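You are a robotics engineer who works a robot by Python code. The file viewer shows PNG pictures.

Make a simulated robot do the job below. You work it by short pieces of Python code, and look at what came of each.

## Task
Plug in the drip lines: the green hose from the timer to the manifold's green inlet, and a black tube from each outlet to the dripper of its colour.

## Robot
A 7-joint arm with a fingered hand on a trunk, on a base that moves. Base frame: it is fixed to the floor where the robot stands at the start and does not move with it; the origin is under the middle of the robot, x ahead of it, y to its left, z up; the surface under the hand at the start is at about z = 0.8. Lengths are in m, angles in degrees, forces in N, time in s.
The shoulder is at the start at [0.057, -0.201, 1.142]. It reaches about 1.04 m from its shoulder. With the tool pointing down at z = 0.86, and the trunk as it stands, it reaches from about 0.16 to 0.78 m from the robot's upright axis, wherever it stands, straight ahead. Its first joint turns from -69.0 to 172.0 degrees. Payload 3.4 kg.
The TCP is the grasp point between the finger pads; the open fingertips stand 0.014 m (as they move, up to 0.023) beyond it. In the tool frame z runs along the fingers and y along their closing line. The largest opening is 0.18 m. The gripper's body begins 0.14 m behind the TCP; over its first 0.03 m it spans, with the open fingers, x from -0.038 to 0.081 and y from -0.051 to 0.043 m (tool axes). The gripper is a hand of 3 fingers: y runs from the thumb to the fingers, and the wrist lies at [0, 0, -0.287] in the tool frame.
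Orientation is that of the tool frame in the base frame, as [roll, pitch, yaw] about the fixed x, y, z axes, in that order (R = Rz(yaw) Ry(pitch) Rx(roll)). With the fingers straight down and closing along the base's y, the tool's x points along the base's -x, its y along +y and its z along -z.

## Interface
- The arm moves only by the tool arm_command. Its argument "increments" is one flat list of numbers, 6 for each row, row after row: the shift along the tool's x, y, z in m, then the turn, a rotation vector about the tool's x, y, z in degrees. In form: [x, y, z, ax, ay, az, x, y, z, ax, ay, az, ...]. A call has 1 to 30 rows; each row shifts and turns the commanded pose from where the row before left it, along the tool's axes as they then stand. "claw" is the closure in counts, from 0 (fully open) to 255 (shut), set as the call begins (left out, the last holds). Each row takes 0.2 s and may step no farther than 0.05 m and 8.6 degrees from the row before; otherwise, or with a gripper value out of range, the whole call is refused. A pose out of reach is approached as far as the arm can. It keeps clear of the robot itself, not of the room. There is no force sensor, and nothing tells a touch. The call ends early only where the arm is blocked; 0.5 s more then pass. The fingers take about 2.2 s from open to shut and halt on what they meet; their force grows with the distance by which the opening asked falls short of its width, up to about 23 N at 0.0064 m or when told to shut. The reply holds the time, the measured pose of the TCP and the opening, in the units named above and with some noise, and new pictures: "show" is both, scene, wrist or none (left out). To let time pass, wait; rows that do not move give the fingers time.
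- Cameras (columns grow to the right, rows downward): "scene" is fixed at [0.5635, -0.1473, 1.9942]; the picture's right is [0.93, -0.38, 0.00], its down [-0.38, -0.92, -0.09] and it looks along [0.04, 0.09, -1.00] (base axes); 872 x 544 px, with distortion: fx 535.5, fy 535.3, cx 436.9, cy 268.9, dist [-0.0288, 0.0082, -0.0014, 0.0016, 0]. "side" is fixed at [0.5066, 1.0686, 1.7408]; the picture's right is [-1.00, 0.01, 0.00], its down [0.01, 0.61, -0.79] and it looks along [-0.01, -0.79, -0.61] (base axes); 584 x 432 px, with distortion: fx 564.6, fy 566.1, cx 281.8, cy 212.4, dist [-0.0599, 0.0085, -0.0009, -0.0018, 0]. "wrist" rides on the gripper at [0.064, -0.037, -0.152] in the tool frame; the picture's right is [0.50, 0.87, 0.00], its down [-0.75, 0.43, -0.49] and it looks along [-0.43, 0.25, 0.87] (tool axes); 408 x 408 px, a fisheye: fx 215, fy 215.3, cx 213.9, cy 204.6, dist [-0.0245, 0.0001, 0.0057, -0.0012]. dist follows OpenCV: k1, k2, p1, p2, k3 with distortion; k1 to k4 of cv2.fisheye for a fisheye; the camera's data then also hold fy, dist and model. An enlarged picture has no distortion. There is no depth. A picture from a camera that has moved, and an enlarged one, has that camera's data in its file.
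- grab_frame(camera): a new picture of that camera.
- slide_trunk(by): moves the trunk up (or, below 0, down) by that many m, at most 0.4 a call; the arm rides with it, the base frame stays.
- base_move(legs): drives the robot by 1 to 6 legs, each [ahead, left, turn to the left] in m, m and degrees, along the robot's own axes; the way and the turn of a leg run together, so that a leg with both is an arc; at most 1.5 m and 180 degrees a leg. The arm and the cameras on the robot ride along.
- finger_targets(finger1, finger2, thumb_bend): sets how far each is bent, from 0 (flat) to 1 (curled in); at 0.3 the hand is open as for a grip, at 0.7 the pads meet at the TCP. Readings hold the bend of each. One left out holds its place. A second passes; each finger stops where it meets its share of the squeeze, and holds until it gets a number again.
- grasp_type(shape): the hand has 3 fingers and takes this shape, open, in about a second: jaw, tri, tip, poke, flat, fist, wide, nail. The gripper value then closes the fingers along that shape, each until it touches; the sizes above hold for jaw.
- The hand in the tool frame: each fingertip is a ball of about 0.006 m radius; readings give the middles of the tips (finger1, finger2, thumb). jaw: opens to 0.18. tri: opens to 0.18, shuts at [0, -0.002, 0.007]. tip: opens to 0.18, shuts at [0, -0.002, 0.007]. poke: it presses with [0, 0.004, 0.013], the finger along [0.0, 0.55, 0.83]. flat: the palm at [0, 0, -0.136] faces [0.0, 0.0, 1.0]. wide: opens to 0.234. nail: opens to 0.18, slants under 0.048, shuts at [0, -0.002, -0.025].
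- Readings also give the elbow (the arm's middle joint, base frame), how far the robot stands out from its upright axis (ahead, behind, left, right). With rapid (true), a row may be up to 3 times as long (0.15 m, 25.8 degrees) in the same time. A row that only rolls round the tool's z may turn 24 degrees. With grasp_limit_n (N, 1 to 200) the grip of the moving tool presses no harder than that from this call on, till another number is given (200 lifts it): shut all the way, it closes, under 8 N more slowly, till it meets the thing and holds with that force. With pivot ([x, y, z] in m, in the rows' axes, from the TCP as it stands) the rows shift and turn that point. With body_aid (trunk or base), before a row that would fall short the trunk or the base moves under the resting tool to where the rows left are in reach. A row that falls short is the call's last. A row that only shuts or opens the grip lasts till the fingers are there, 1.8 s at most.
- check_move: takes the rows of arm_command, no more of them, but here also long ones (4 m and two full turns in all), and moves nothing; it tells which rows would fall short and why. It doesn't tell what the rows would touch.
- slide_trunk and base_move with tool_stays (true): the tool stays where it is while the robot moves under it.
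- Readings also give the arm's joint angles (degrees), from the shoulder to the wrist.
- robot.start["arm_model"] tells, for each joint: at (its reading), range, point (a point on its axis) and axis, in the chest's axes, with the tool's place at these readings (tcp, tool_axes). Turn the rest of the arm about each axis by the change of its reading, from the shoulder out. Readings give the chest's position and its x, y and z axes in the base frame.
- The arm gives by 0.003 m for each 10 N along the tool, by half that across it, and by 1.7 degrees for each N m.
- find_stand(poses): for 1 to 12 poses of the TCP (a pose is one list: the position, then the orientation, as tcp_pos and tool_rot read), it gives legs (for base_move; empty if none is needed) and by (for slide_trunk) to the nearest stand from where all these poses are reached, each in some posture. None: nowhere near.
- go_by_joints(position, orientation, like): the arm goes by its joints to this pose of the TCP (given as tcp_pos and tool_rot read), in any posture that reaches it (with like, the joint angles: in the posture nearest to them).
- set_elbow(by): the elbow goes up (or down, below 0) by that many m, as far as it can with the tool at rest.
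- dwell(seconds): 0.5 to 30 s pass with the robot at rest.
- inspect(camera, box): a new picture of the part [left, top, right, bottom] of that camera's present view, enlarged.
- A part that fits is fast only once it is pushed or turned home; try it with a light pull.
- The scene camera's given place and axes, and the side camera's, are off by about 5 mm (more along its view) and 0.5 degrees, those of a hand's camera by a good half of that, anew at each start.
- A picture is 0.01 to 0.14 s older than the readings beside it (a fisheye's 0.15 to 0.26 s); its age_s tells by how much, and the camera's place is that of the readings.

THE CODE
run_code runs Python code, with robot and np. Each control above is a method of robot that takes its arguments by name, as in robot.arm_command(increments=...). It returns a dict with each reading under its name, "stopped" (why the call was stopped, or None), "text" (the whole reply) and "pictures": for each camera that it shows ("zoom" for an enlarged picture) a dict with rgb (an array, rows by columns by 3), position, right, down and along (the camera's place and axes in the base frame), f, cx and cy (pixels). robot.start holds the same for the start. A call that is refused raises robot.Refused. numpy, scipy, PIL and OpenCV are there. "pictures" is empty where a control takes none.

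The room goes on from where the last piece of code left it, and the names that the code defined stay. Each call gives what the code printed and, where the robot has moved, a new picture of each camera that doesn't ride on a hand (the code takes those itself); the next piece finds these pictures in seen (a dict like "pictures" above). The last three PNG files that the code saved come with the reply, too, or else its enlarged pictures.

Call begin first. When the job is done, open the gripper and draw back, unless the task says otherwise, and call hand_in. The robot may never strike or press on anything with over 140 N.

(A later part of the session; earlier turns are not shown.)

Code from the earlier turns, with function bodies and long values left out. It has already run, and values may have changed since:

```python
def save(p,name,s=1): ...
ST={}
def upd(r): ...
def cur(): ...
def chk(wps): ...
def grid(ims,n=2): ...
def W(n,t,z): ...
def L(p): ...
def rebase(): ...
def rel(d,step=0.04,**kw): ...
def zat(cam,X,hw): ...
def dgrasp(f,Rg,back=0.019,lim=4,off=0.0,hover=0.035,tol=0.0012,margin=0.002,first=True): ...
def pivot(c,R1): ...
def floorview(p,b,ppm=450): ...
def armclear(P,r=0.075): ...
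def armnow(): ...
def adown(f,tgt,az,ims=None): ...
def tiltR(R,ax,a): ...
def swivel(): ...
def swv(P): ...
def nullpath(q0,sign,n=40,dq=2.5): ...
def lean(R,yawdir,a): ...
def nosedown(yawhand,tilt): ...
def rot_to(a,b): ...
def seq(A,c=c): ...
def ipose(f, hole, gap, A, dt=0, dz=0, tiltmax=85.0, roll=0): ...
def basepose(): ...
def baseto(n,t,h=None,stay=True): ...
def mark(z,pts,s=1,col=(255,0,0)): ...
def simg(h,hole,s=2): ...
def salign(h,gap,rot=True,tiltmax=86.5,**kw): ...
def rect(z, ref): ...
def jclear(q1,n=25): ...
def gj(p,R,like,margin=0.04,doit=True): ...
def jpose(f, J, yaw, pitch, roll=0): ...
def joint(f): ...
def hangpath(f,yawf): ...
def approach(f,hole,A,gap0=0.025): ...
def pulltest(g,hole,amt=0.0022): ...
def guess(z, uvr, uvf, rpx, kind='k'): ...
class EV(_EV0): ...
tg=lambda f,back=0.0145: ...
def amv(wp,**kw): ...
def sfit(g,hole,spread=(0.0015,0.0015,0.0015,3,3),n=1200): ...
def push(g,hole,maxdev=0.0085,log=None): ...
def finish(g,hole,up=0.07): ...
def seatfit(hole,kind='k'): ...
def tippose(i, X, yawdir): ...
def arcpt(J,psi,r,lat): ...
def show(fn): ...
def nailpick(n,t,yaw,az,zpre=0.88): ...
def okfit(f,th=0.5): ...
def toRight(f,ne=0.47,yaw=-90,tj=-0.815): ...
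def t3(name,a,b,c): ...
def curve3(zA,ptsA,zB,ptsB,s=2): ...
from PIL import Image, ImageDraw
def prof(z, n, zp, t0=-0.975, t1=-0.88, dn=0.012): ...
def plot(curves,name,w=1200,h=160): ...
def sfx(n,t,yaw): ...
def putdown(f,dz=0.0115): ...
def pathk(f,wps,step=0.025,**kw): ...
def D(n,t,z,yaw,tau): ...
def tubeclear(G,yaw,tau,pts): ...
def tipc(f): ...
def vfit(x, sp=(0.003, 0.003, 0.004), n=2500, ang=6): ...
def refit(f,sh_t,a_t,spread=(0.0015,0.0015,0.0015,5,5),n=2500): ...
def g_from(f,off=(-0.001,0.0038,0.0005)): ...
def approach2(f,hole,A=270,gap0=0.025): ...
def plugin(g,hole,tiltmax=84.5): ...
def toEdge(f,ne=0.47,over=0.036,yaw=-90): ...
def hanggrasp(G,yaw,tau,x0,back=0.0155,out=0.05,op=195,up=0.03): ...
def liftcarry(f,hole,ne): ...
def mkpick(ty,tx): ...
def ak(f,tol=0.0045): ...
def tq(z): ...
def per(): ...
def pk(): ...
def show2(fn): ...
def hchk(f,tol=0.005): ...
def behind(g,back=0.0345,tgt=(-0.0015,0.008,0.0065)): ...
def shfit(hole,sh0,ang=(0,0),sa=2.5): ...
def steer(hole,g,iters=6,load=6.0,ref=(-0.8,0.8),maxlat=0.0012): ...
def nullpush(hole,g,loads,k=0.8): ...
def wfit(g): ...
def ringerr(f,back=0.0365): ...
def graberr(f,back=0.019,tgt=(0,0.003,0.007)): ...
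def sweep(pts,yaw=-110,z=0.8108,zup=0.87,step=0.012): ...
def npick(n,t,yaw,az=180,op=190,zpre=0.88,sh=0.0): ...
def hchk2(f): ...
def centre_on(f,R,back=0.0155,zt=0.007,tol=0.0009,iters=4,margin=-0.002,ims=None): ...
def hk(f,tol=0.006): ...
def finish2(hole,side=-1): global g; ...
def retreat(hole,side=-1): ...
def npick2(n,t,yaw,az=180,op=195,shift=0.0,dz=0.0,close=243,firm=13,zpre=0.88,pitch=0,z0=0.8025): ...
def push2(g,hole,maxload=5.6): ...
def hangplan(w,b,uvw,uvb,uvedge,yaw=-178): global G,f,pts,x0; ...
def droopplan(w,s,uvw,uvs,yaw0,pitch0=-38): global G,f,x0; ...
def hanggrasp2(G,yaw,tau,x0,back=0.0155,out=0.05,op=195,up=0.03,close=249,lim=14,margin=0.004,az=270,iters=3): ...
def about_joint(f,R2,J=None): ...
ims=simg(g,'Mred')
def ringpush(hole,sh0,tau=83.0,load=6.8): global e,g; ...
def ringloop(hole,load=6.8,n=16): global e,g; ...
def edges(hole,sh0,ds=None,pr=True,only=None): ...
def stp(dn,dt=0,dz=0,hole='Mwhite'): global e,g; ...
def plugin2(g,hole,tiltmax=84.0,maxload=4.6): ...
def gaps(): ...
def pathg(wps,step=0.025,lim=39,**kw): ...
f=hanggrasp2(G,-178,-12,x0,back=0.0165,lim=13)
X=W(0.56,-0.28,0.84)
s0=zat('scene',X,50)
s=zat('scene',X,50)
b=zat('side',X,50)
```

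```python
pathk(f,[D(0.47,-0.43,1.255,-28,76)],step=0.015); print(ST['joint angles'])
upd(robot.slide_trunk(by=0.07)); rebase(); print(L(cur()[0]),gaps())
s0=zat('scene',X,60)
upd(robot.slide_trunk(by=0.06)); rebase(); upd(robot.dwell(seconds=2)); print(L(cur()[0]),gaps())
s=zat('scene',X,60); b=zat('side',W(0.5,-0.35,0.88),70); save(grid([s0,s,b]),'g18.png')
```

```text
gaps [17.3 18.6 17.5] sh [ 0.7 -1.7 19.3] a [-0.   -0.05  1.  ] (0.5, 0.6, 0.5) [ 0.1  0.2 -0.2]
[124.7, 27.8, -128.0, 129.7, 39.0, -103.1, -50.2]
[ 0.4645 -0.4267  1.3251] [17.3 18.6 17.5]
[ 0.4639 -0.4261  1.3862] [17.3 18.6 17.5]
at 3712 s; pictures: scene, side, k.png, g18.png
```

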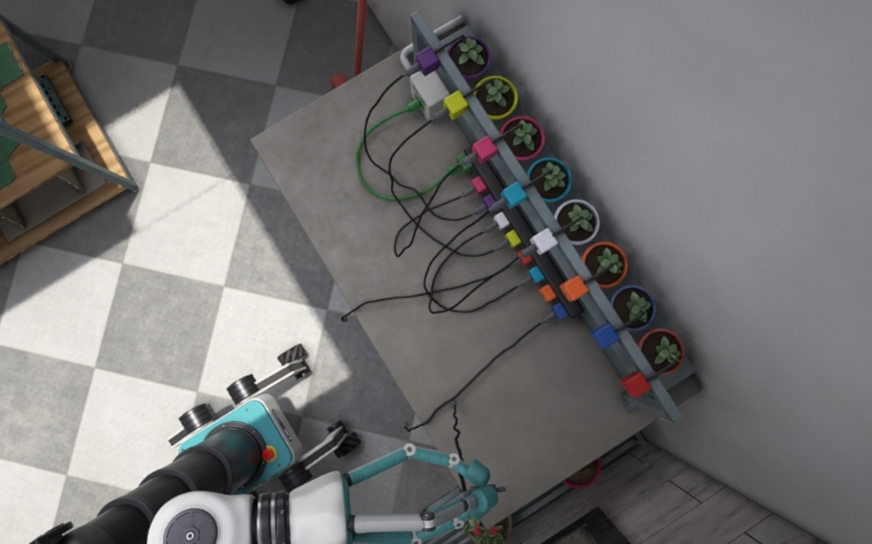

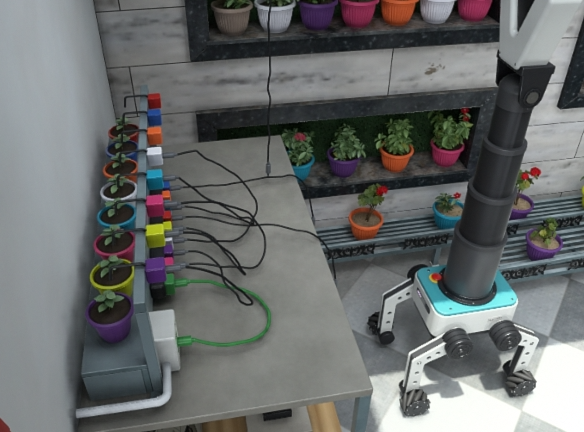

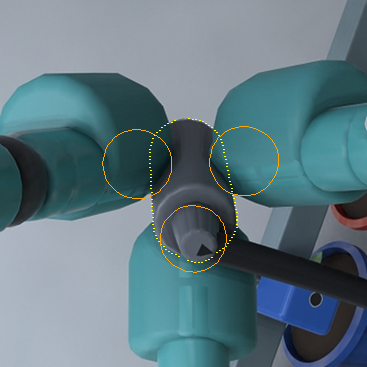

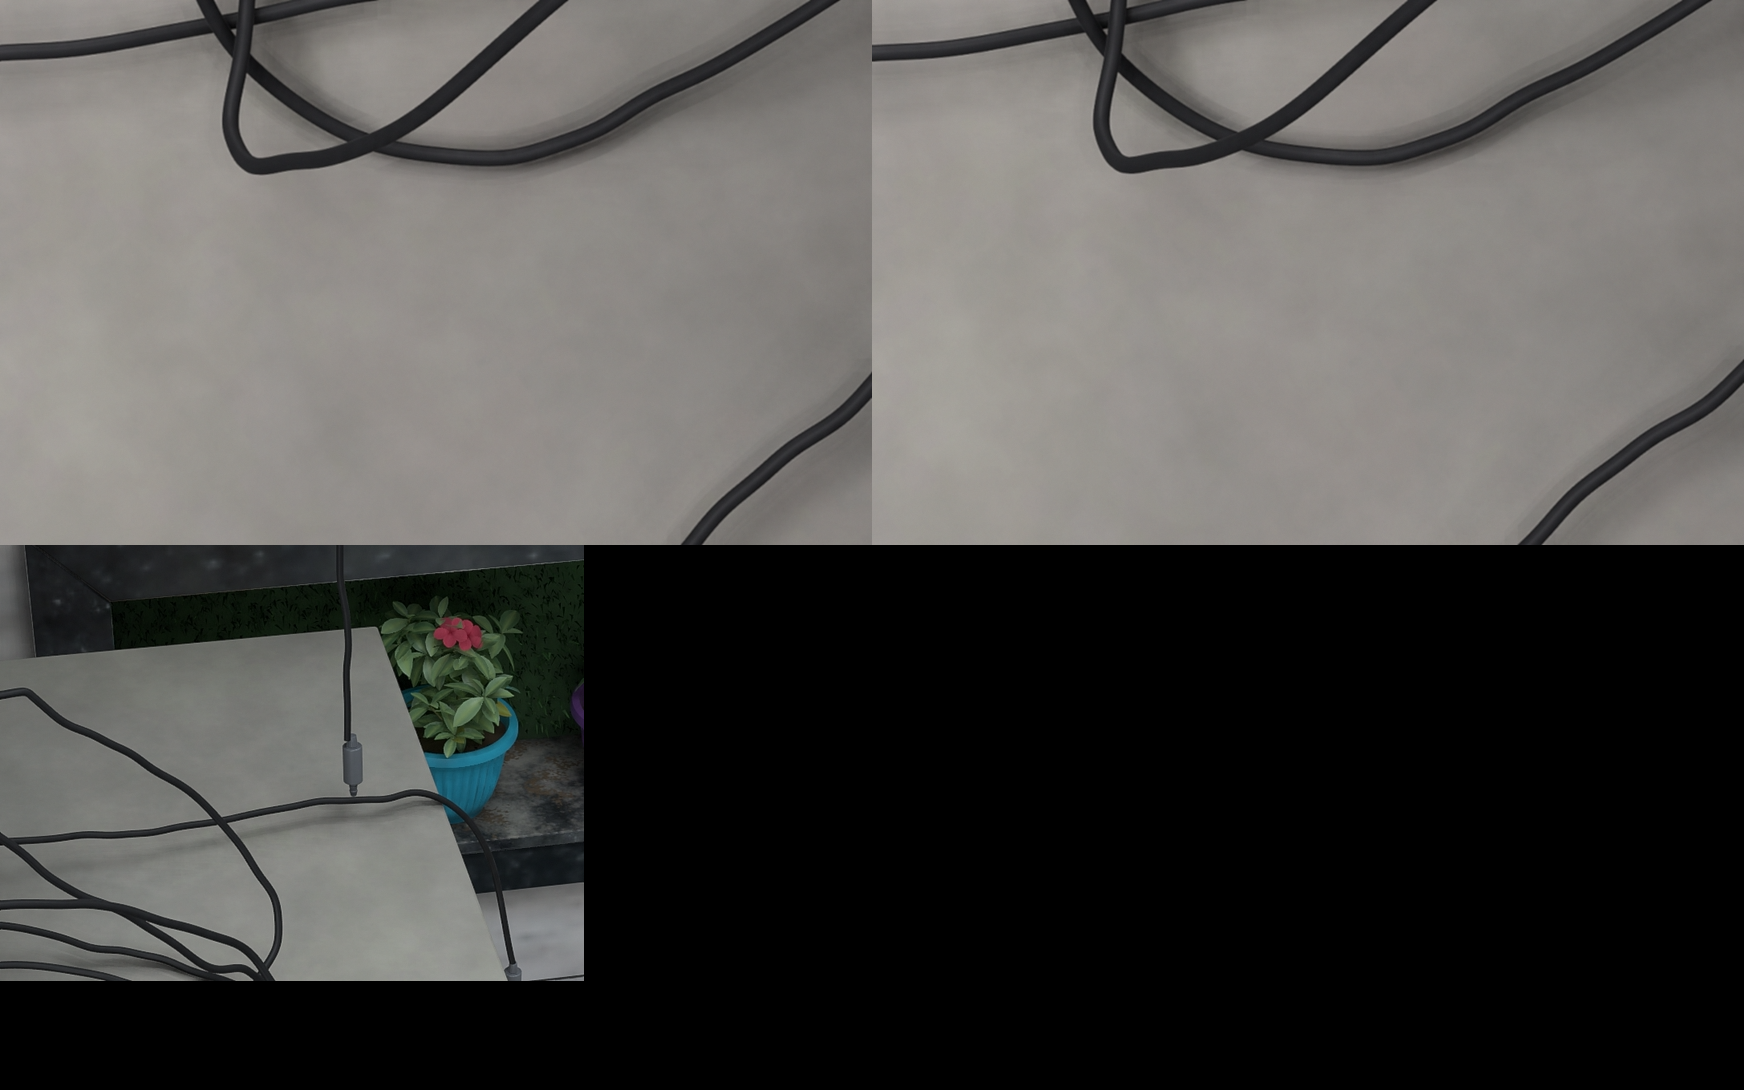

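```python
rel((0,0,0.035),step=0.012)
baseto(-0.23,-0.13,0,stay=False); print(L(cur()[0]),gaps(),ST['joint angles'])
p=L(cur()[0])
wps=[D(0.37,-0.30,p[2]-0.01,-42,76),D(0.32,-0.305,p[2]-0.02,-52,76)]
print(chk(wps))
```

```text
base [-0.223 -0.132 -0.013] None tool moved [-0.0415  0.1037 -0.0025]
[ 0.4212 -0.3236  1.4191] [17.3 18.6 17.5] [100.3, 36.5, -99.4, 127.2, 23.9, -114.7, -74.0]
every row is in reach
fingertips at the last pose, as now bent (base frame): [[0.357, -0.231, 1.396], [0.369, -0.218, 1.396], [0.366, -0.227, 1.411]]
at 3718 s; pictures: scene, side
```

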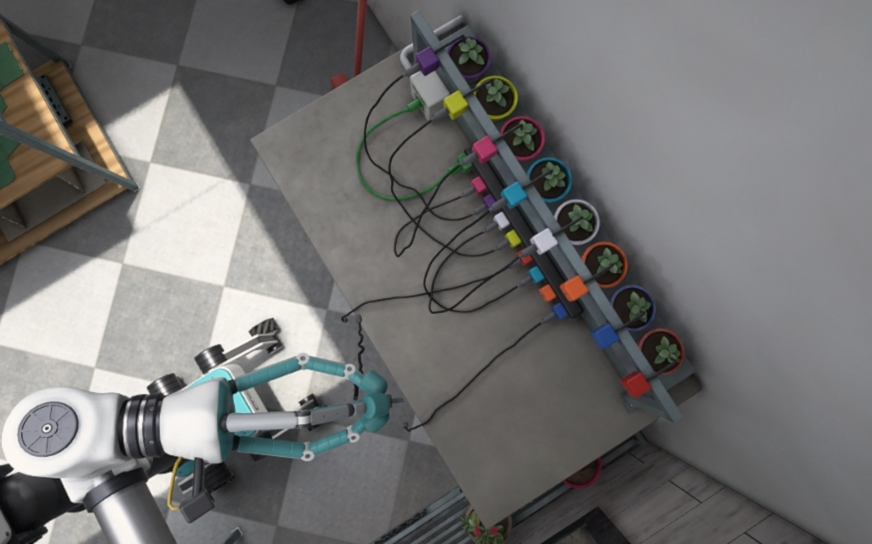

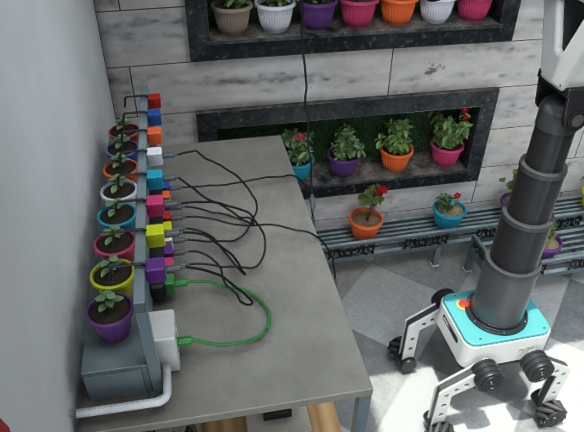

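```python
upd(robot.dwell(seconds=6))
pathk(f,[D(0.38,-0.325,1.41,-38,76),D(0.335,-0.325,1.40,-48,76)],step=0.008); print(ST['joint angles'])
upd(robot.dwell(seconds=5))
for i in range(3):
    s=zat('scene',W(0.33,-0.30,0.85),70); b=zat('side',W(0.33,-0.30,0.85),70)
    if i==0: ims=[]
    ims+= [s,b]; upd(robot.dwell(seconds=0.5))
save(grid(ims),'g19.png',0.6) if False else Image.fromarray(grid(ims)).resize((1046,981)).save('g19.png')
```

```text
gaps [15.5 17.4 17.5] sh [ 0.5 -2.1 19.4] a [-0.   -0.04  1.  ] (0.46, 0.61, 0.3) [ 0.4  2.1 -0.3]
   gaps [16.4 17.4 17. ] sh [ 0.5 -2.1 19.5] a [-0.   -0.05  1.  ] (0.47, 0.62, 0.48) [ 1.5  1.  -0.3]
[132.3, 13.6, -126.0, 130.5, 72.5, -115.6, -31.1]
at 3742 s; pictures: scene, side, k.png, g19.png
```

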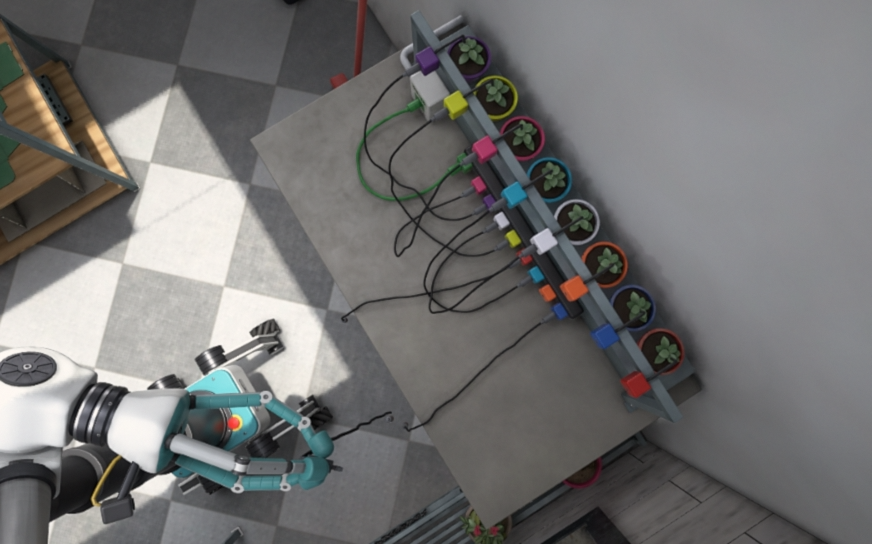

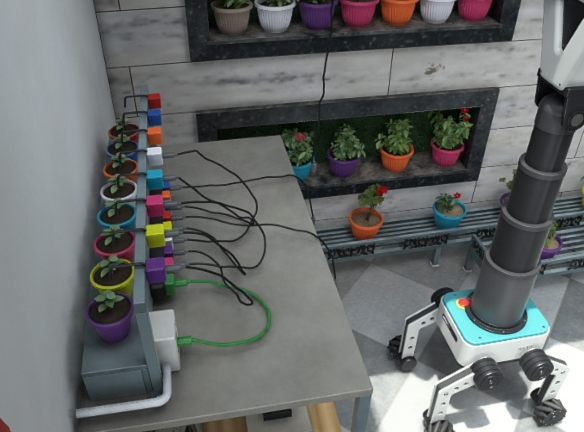

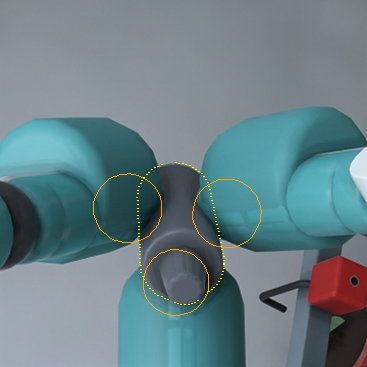

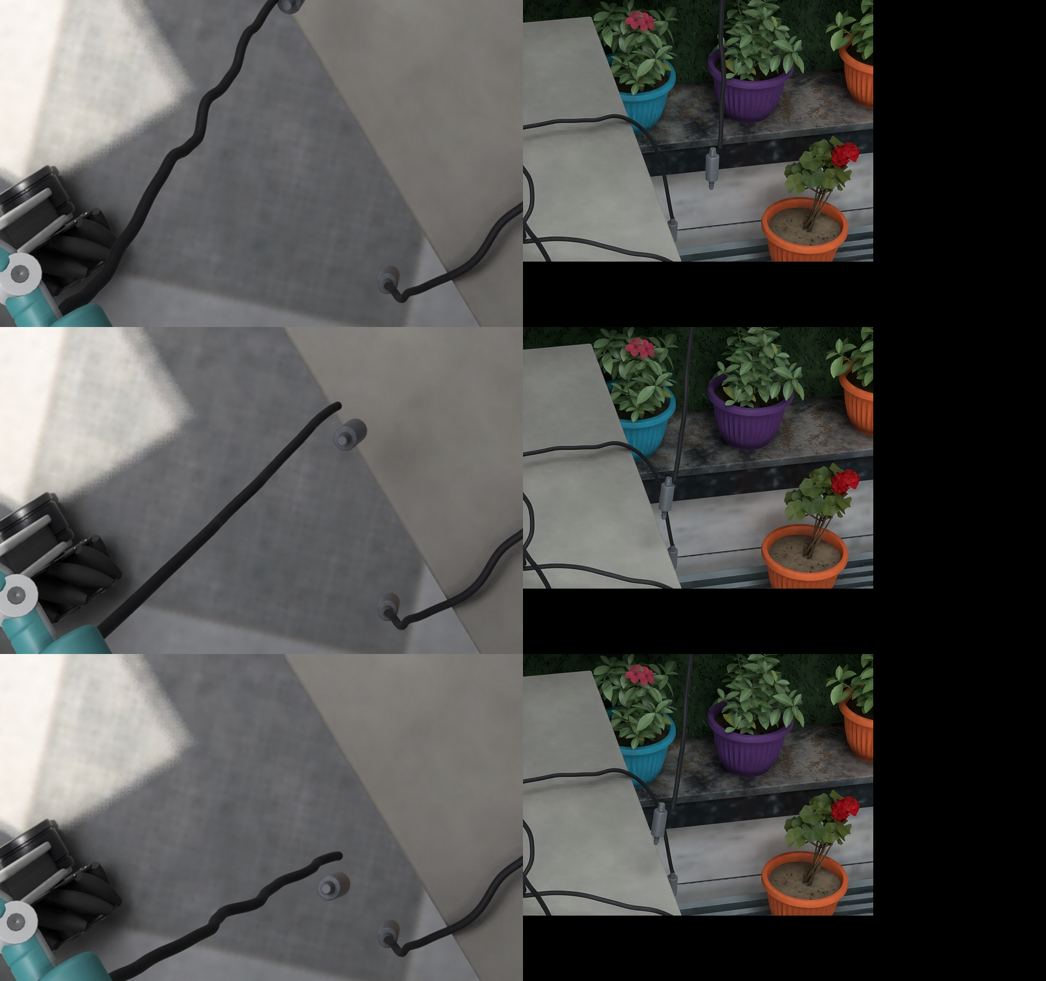

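```python
upd(robot.slide_trunk(by=-0.13)); rebase(); print(L(cur()[0]),gaps(),ST['joint angles'])
amv(D(0.34,-0.315,1.16,-48,74),step=0.025); print(gaps())
s=zat('scene',W(0.35,-0.30,0.75),70); b=zat('side',W(0.35,-0.30,0.75),80)
save(grid([s,b]),'g20.png')
```

```text
[ 0.3301 -0.301   1.275 ] [17.5 18.  17.7] [133.8, 12.8, -126.0, 131.2, 73.7, -115.5, -29.9]
[17.5 18.  17.7]
at 3750 s; pictures: scene, side, g20.png
```

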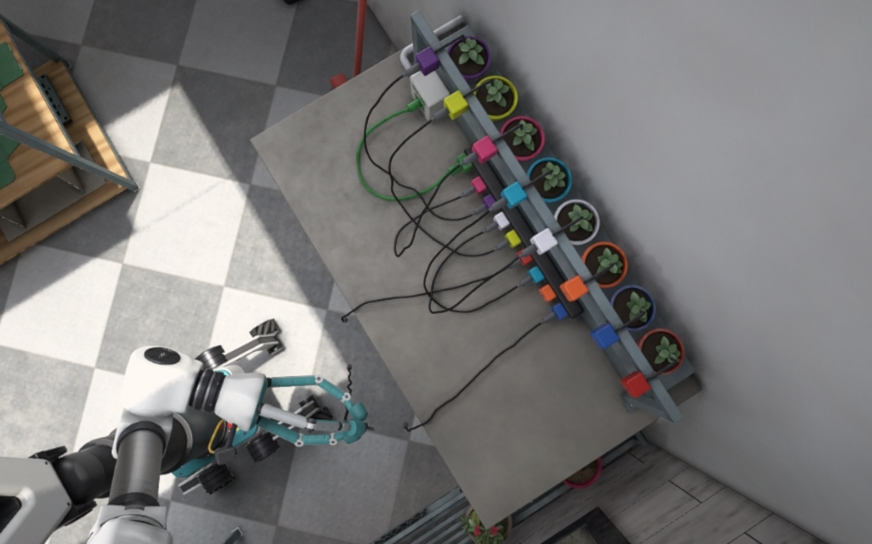

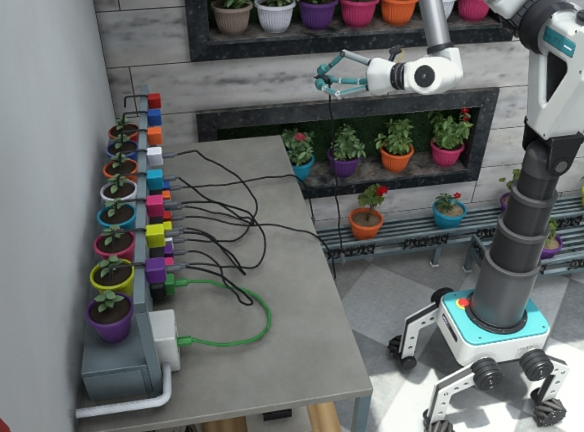

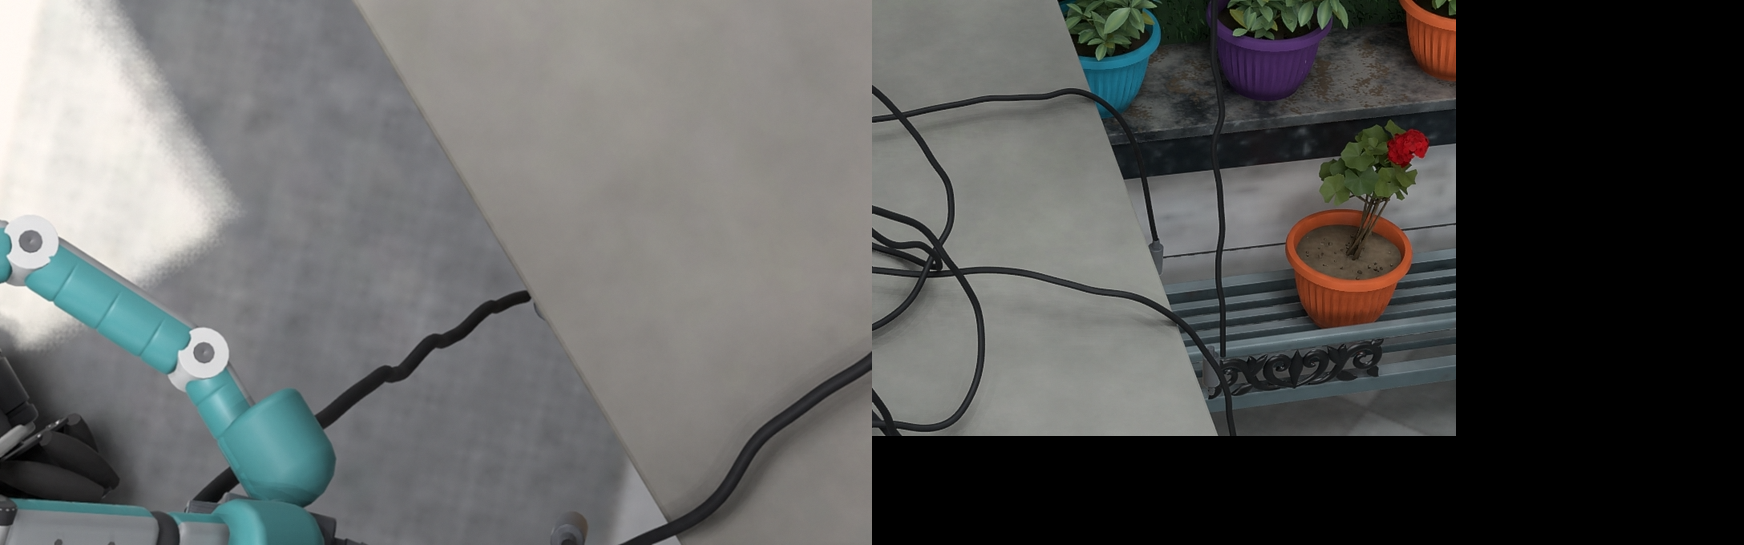

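```python
pathk(f,[D(0.42,-0.315,1.05,-35,76),D(0.49,-0.32,0.97,-20,78)],step=0.02); print(ST['joint angles'])
upd(robot.dwell(seconds=3))
X=W(0.34,-0.29,0.52)
s=zat('scene',X,40); b=zat('side',X,50)
save(grid([s,b]),'g21.png')
```

```text
gaps [17.5 18.  17.7] sh [ 0.2 -2.  19.4] a [-0.01 -0.07  1.  ] (0.42, 0.61, 0.48) [-0.3  1.4 -0.7]
   gaps [17.5 18.  17.7] sh [ 0.5 -2.3 19. ] a [-0.   -0.07  1.  ] (0.41, 0.6, 0.46) [ 1.5  0.9 -0.6]
[95.0, 23.1, -146.2, 106.4, 6.7, -92.2, -34.7]
at 3764 s; pictures: scene, side, k.png, g21.png
```

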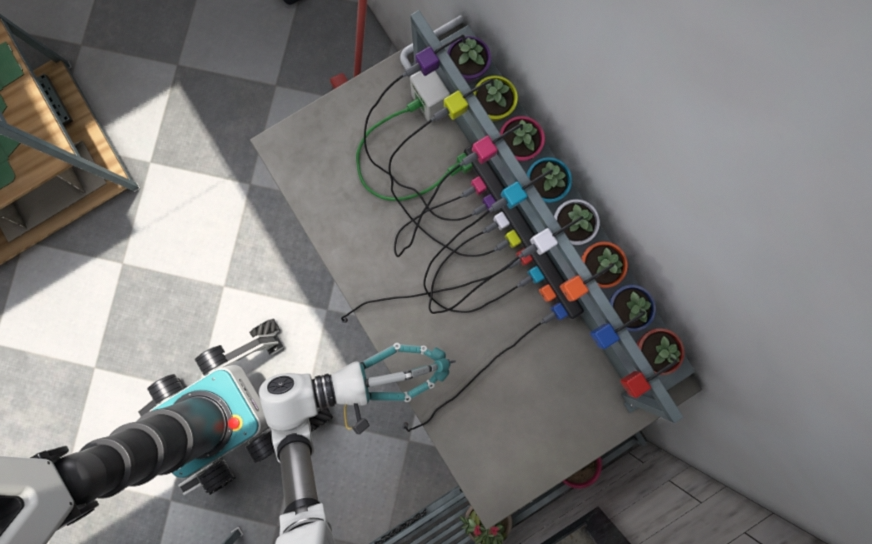

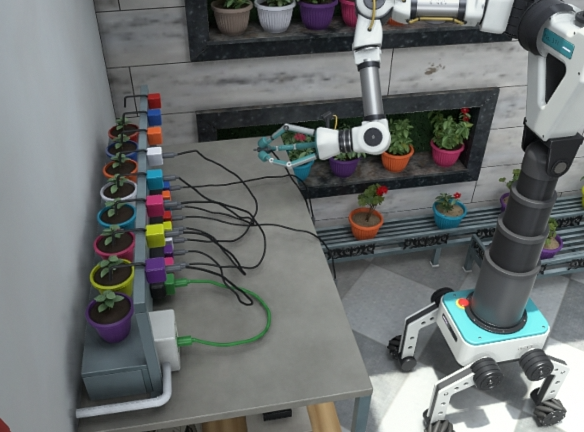

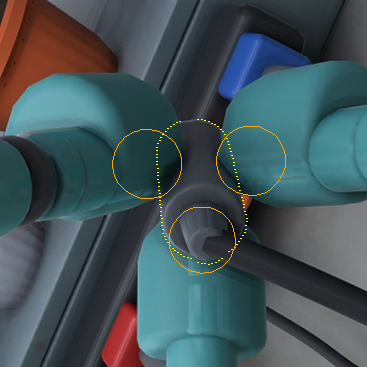

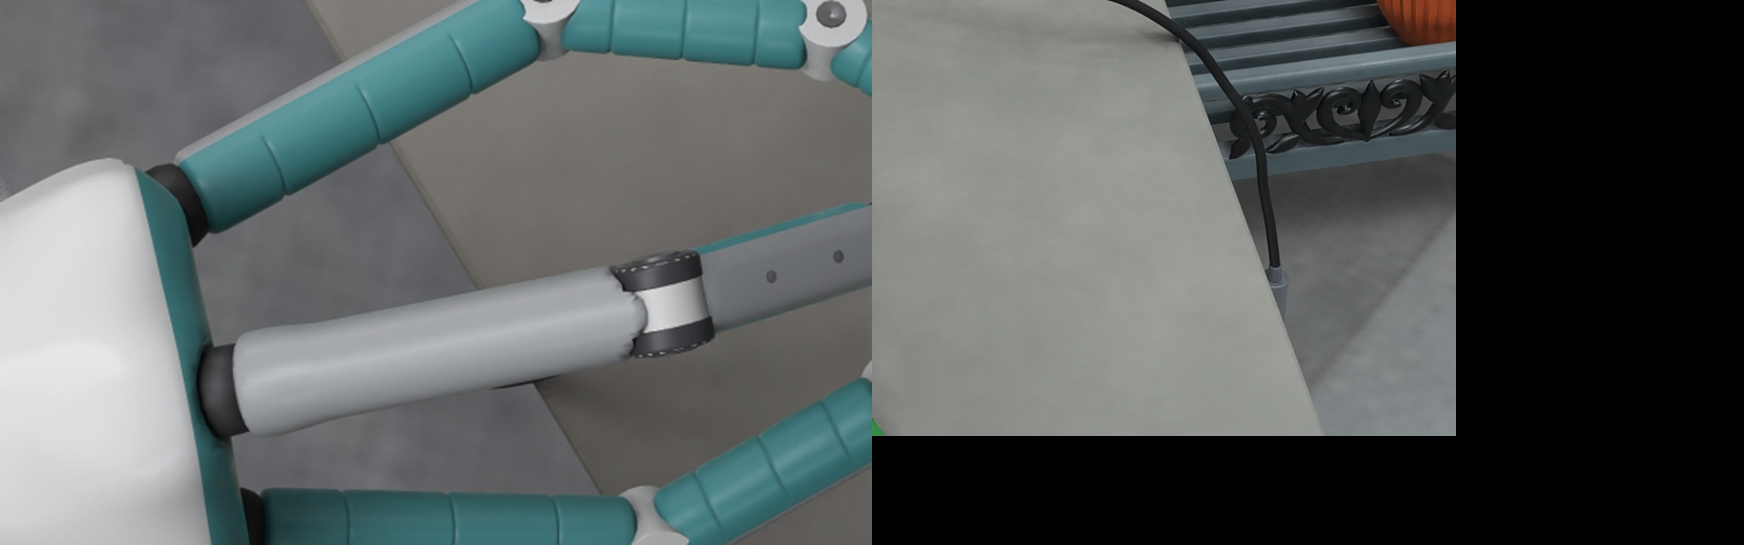

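```python
pathk(f,[D(0.57,-0.325,0.92,-8,79)],step=0.02); print(ST['joint angles'])
baseto(-0.10,-0.18,0,stay=True); print(gaps(),ST['joint angles'])
pathk(f,[D(0.63,-0.324,0.885,-2,80)],step=0.02); print(ST['joint angles'])
if abs(ST['joint angles'][2])>130:
    upd(robot.set_elbow(by=-0.08)); rebase(); print(ST['joint angles'],gaps())
X=W(0.34,-0.30,0.60)
s=zat('scene',X,50); b=zat('side',X,60)
save(grid([s,b]),'g22.png')
```

```text
gaps [17.4 18.1 17.7] sh [ 0.6 -2.2 18.9] a [ 0.02 -0.06  1.  ] (0.48, 0.55, 0.49) [ 2.1  0.9 -1.4]
[81.4, 30.9, -134.3, 85.8, -15.7, -68.9, -41.2]
 base [-0.097 -0.187  0.087] None tool moved [ 0.001  -0.0004  0.    ]
[18.2 19.  17.7] [77.5, 32.8, -134.0, 106.4, -18.7, -89.8, -46.3]
   gaps [16.7 17.8 17.7] sh [ 0.6 -2.1 19. ] a [ 0.02 -0.07  1.  ] (0.45, 0.47, 0.48) [-0.3 -0.4  1.7]
[69.7, 35.0, -124.9, 91.9, -29.2, -72.9, -47.1]
at 3777 s; pictures: scene, side, k.png, g22.png
```

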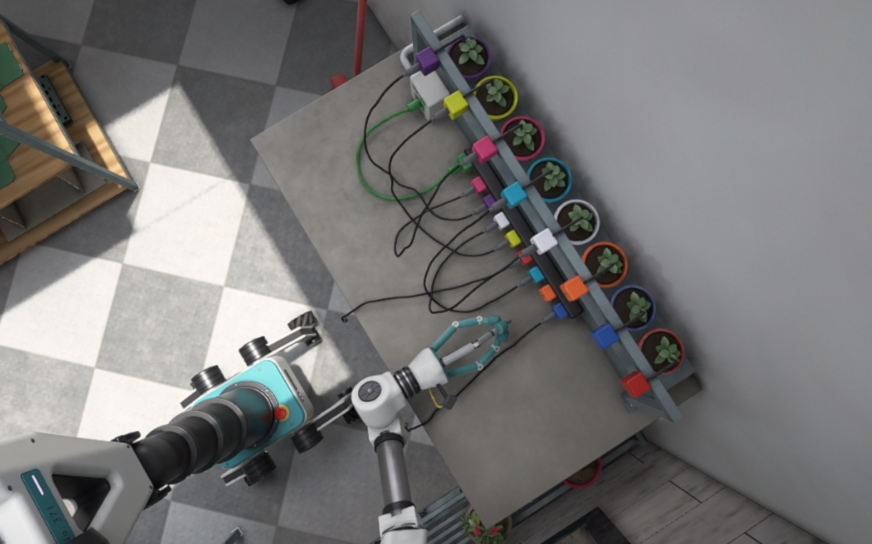

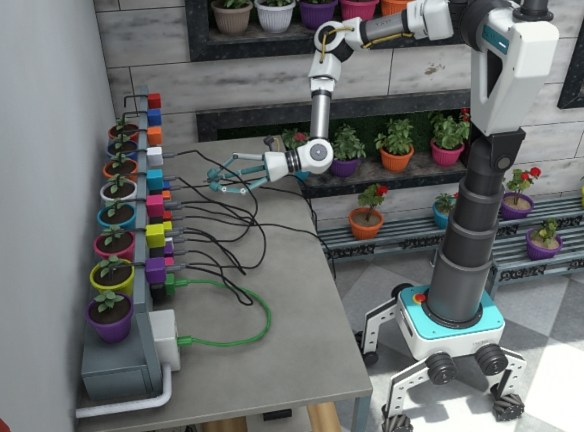

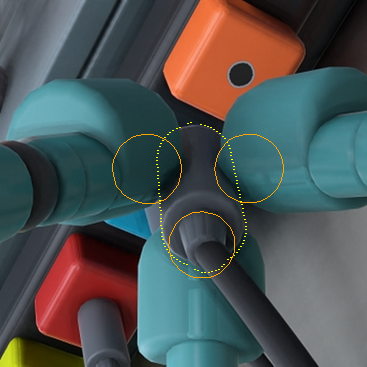

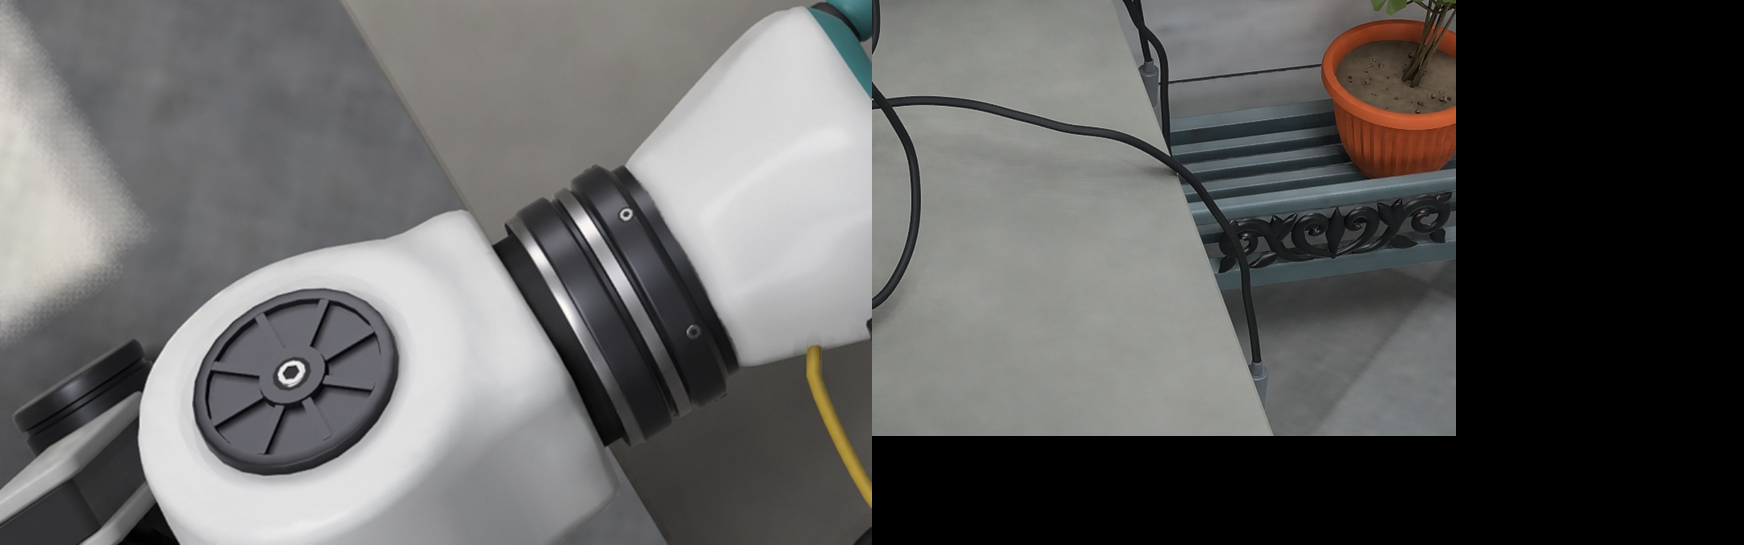

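```python
g=approach2(f,'Morange'); save(grid(simg(g,'Morange')),'a7.png')
```

```text
tool: sh [ 0.6 -2.2 19.5] a [ 0.022 -0.074  0.997] | x [ 0.6433 -0.3261  0.8843 -3.3707 -5.8741] [(0.46, 0.48, 0.5)] [-0.3 -0.4  1.7]
  tip [-23.5  -0.   -0.3] sh [-35.1  -0.1   0.1] ang [ 0.4 -2.1] tool [-0.   2.8 20.8] [(0.48, 0.69, 0.5), (0.38, 0.48, 0.61)] dev [ 0.3  0.7 -0.3]
at 3785 s; pictures: scene, side, a7.png
```

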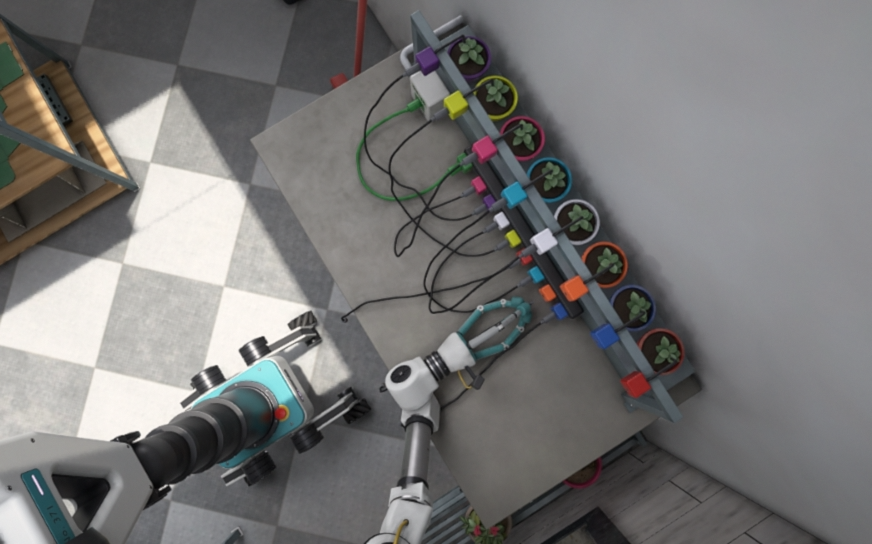

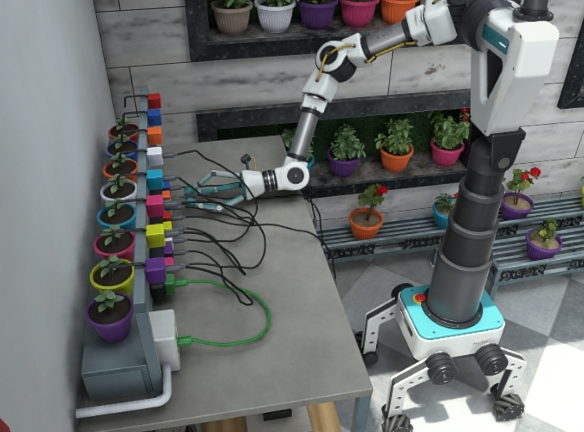

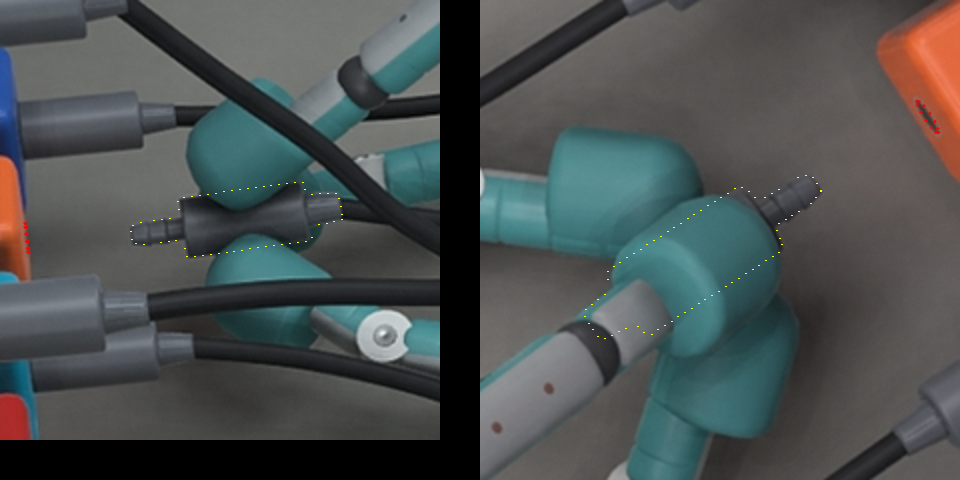

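```python
g=plugin2(g,'Morange'); print(gaps())
```

```text
tip [-11.6  -0.    0.2] sh [-23.2  -0.5   1. ] ang [ 2.2 -3.9] tool [-1.8  2.4 22. ] [(0.46, 0.63, 0.53), (0.37, 0.48, 0.59)] dev [-0.5 -1.8 -0.2]
  tip [-3.3 -1.7  0.4] sh [-14.8  -1.8   1.2] ang [ 0.7 -3.6] tool [-0.4  2.9 20.1] [(0.46, 0.64, 0.52), (0.36, 0.5, 0.62)] dev [ 1.2 -1.7  0.5]
  tip [-3.1  0.2 -0.3] sh [-14.6   0.1   0.4] ang [ 0.6 -3.5] tool [-0.9  2.8 21.5] [(0.47, 0.65, 0.52), (0.36, 0.5, 0.6)] dev [-0.  -1.7  0.1]
  tip [-1.1  0.9 -0. ] sh [-12.7   0.9   0.8] ang [ 0.2 -3.9] tool [ 0.1  2.9 20. ] [(0.48, 0.64, 0.52), (0.33, 0.5, 0.6)] dev [0.9 0.2 0.1]
  tip [ 1.7 -1.1 -0.3] sh [-9.9 -1.1  0.5] ang [ 0.3 -4.1] tool [-0.1  2.7 20.9] [(0.48, 0.65, 0.5), (0.31, 0.49, 0.51)] dev [ 0.3 -1.4 -0.2]
  tip [ 3.1 -0.6 -0.6] sh [-8.4 -0.7  0.5] ang [ 0.6 -5.4] tool [-0.2  2.9 19.3] [(0.41, 0.66, 0.54), (0.34, 0.48, 0.58)] dev [ 1.1 -1.9  0.8]
  tip [ 4.4 -0.5 -1.1] sh [-7.1 -0.6 -0.2] ang [ 0.6 -4.3] tool [ 0.2  1.7 20. ] [(0.4, 0.63, 0.54), (0.33, 0.48, 0.55)] dev [-0.6 -2.  -0.1]
  tip [ 6.1 -0.4 -0.9] sh [-5.4 -0.5  0.1] ang [ 0.6 -5.2] tool [-0.8  2.7 19.6] [(0.39, 0.64, 0.58), (0.31, 0.48, 0.53)] dev [-0.6 -3.4  1.9]
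  tip [ 7.1 -0.  -1.4] sh [-4.5  0.4 -0.5] ang [-2.1 -4.8] tool [ 0.6  2.4 19. ] [(0.34, 0.64, 0.6), (0.32, 0.5, 0.59)] dev [-1.3 -1.5  2. ]
  tip [ 7.5 -1.7 -2.9] sh [-4.  -0.9 -1.6] ang [-3.9 -6.4] tool [ 1.9  2.3 19. ] [(0.32, 0.64, 0.6), (0.33, 0.49, 0.58)] dev [-3.1 -0.9  1.4]
  tip [ 7.7 -1.8 -2.7] sh [-3.8 -1.  -1.4] ang [-4.  -6.4] tool [ 1.6  2.6 19.1] [(0.32, 0.62, 0.61), (0.33, 0.47, 0.59)] dev [-5.1 -1.1  2. ]
[15.8 17.6 17.4]
at 3812 s; pictures: scene, side, a.png
```

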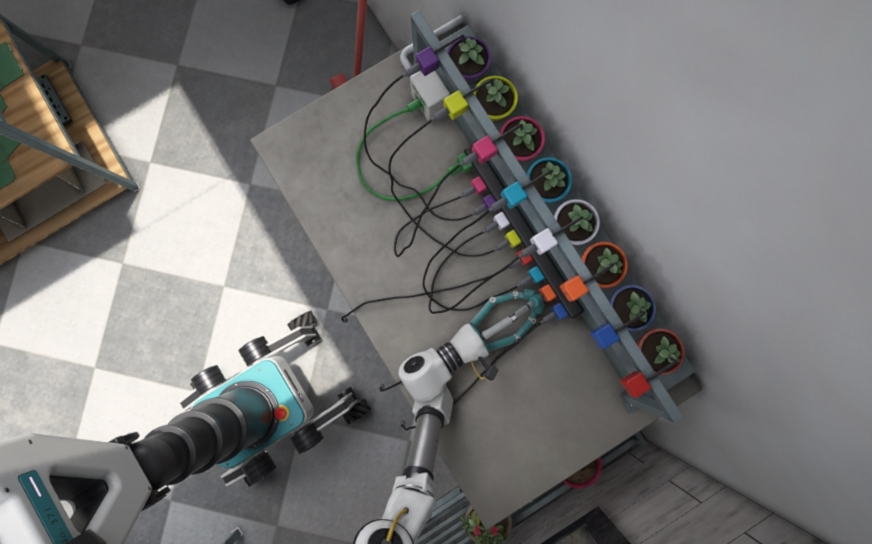

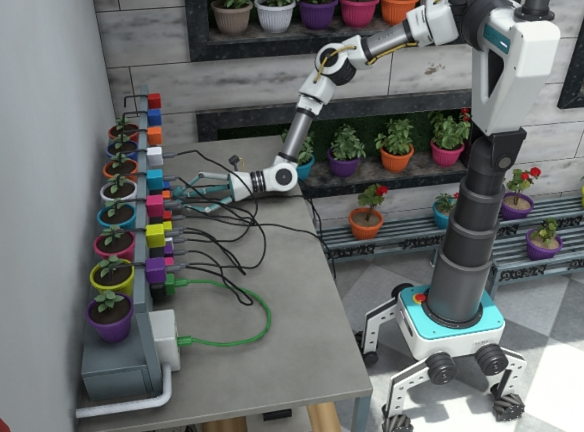

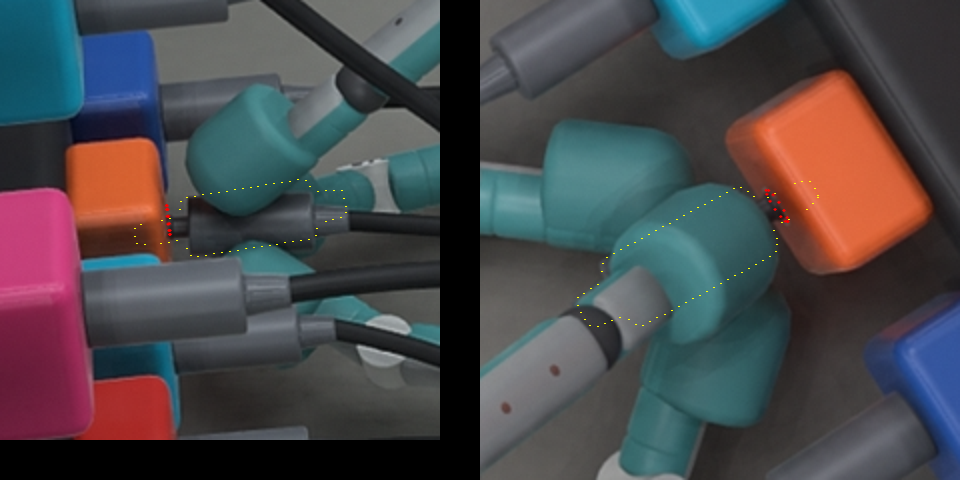

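```python
g=ringpush('Morange',-0.0044); save(grid(simg(g,'Morange')),'a8.png')
```

```text
tip [ 7.6  0.1 -0. ] sh [-4.   0.1 -0.1] ang [-0.2  0.7] tool [ 1.5  0.6 16.3] [(0.41, 0.71, 0.63), (0.3, 0.48, 0.46)] dev [ 2.3 -0.1  1. ]
  tip [ 7.1 -0.5 -0.2] sh [-4.5 -0.2 -0.4] ang [-1.3  1. ] tool [-0.7  0.3 44.4] [(0.48, 0.92, 0.87), (0.4, 0.78, 0.64)] dev [ 0.8  0.  -0.3]
  ring err [-0.3  0.2  0. ]
  tip [ 7.  -0.6  0.2] sh [-4.6 -0.5 -0.1] ang [-0.2  1.2] tool [-1.5  1.  43.3] [(0.46, 0.85, 0.69), (0.38, 0.77, 0.65)] dev [-0.4 -1.2  0.6]
  tip [ 6.8 -0.5  0.2] sh [-4.8 -0.6  0. ] ang [0.9 0.8] tool [-1.1  1.3 40. ] [(0.45, 0.81, 0.67), (0.39, 0.76, 0.63)] dev [ 0.6 -0.8  0.6]
  tip [ 6.8 -0.5  0.2] sh [-4.8 -0.7  0.1] ang [1.  0.6] tool [-1.3  2.2 40.4] [(0.45, 0.8, 0.65), (0.39, 0.78, 0.63)] dev [-1.8 -1.1  1.6]
  tip [ 6.8 -0.5  0.2] sh [-4.8 -0.5 -0. ] ang [-0.   1.3] tool [-0.2  0.6 38. ] [(0.44, 0.78, 0.65), (0.38, 0.78, 0.6)] dev [-2.   0.2 -0.4]
  tip [ 7.2 -0.5  0.2] sh [-4.4 -0.4 -0.2] ang [-0.4  2.2] tool [-2.3  0.6 37.4] [(0.44, 0.77, 0.65), (0.37, 0.76, 0.6)] dev [-3.1 -1.9 -0.7]
  tip [10.5 -0.4  0.2] sh [-1.1 -0.4  0.2] ang [0.1 0.3] tool [-0.7  1.3 38.4] [(0.46, 0.71, 0.65), (0.36, 0.74, 0.6)] dev [-2.8  0.1 -1.1]
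  tip [12.1 -0.4  0.4] sh [ 0.5 -0.4  0.2] ang [0.2 0.9] tool [-1.2  2.  38.8] [(0.49, 0.68, 0.65), (0.38, 0.7, 0.6)] dev [-3.9 -0.6 -0.4]
at 3831 s; pictures: scene, side, a8.png
```

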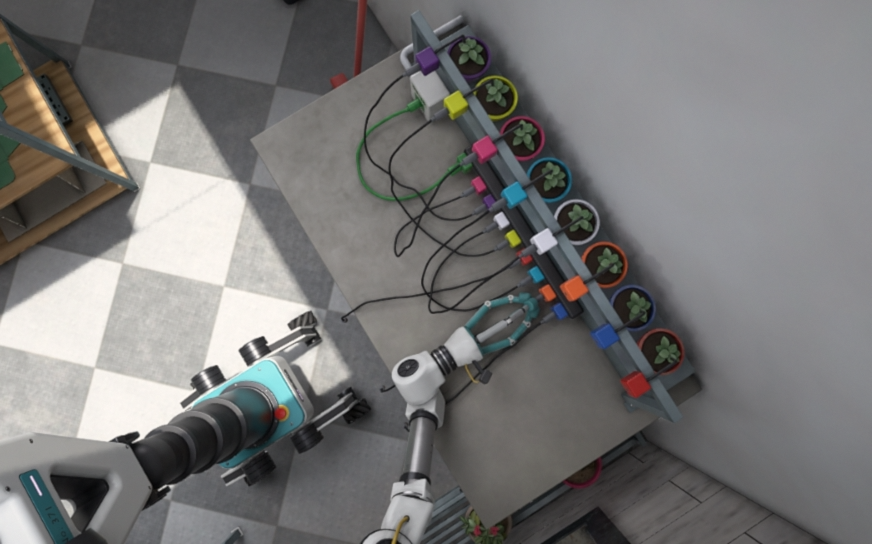

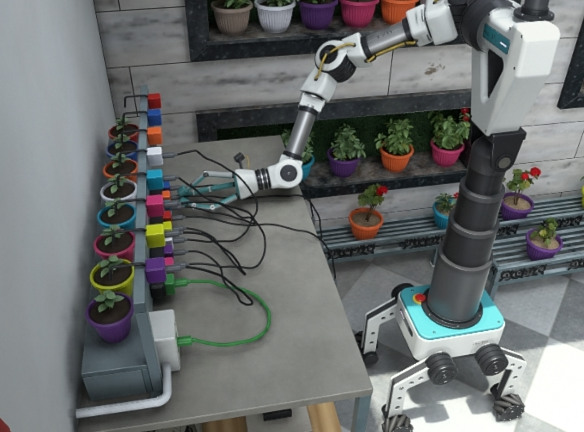

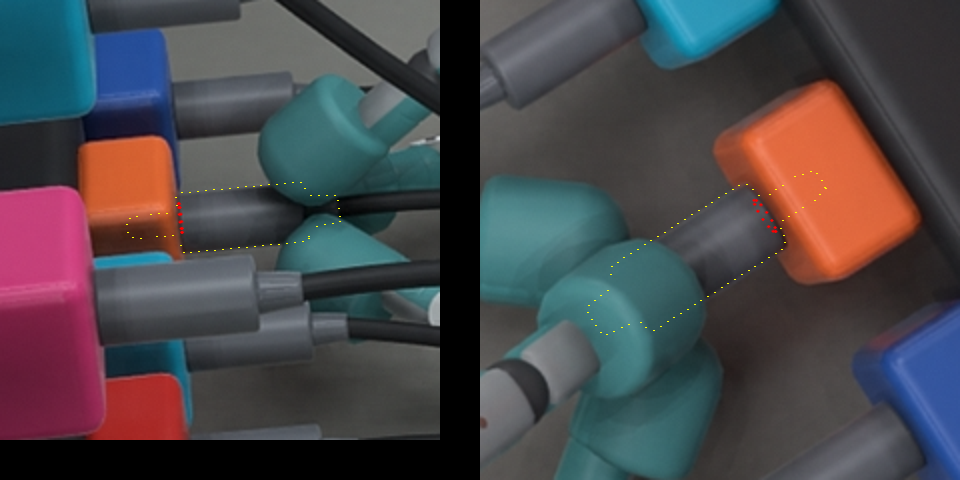

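```python
stp(1.5,0,0,'Morange'); finish2('Morange',side=0)
```

```text
tip [12.3 -0.3  0.4] sh [ 0.7 -0.4  0.3] ang [0.5 0.4] tool [-1.4  2.3 38.8] [(0.49, 0.69, 0.65), (0.38, 0.7, 0.6)] dev [-5.1 -0.7 -0. ]
  tip [12.2 -0.5  0.3] sh [ 0.6 -0.4  0.3] ang [-0.3 -0.1] tool [-1.4  2.2 38.2] [(0.5, 0.81, 0.8), (0.38, 0.6, 0.57)] dev [ 1.4 -0.3 -0.2]
  tip [12.5 -0.3  0.1] sh [ 0.9 -0.2  0. ] ang [-0.3  0.1] tool [-1.   3.2 28.4] [(0.47, 0.56, 0.62), (0.34, 0.49, 0.57)] dev [ 4.9 -0.7  1. ]
seat Morange [ 0.9 -0.6  0.3] [0.6 0. ] [(0.54, 0.84, 1.0), (0.48, 0.86, 1.0)]
at 3850 s; pictures: scene, side, 7127_zoom.png, 7134_zoom.png, 7135_zoom.png
```

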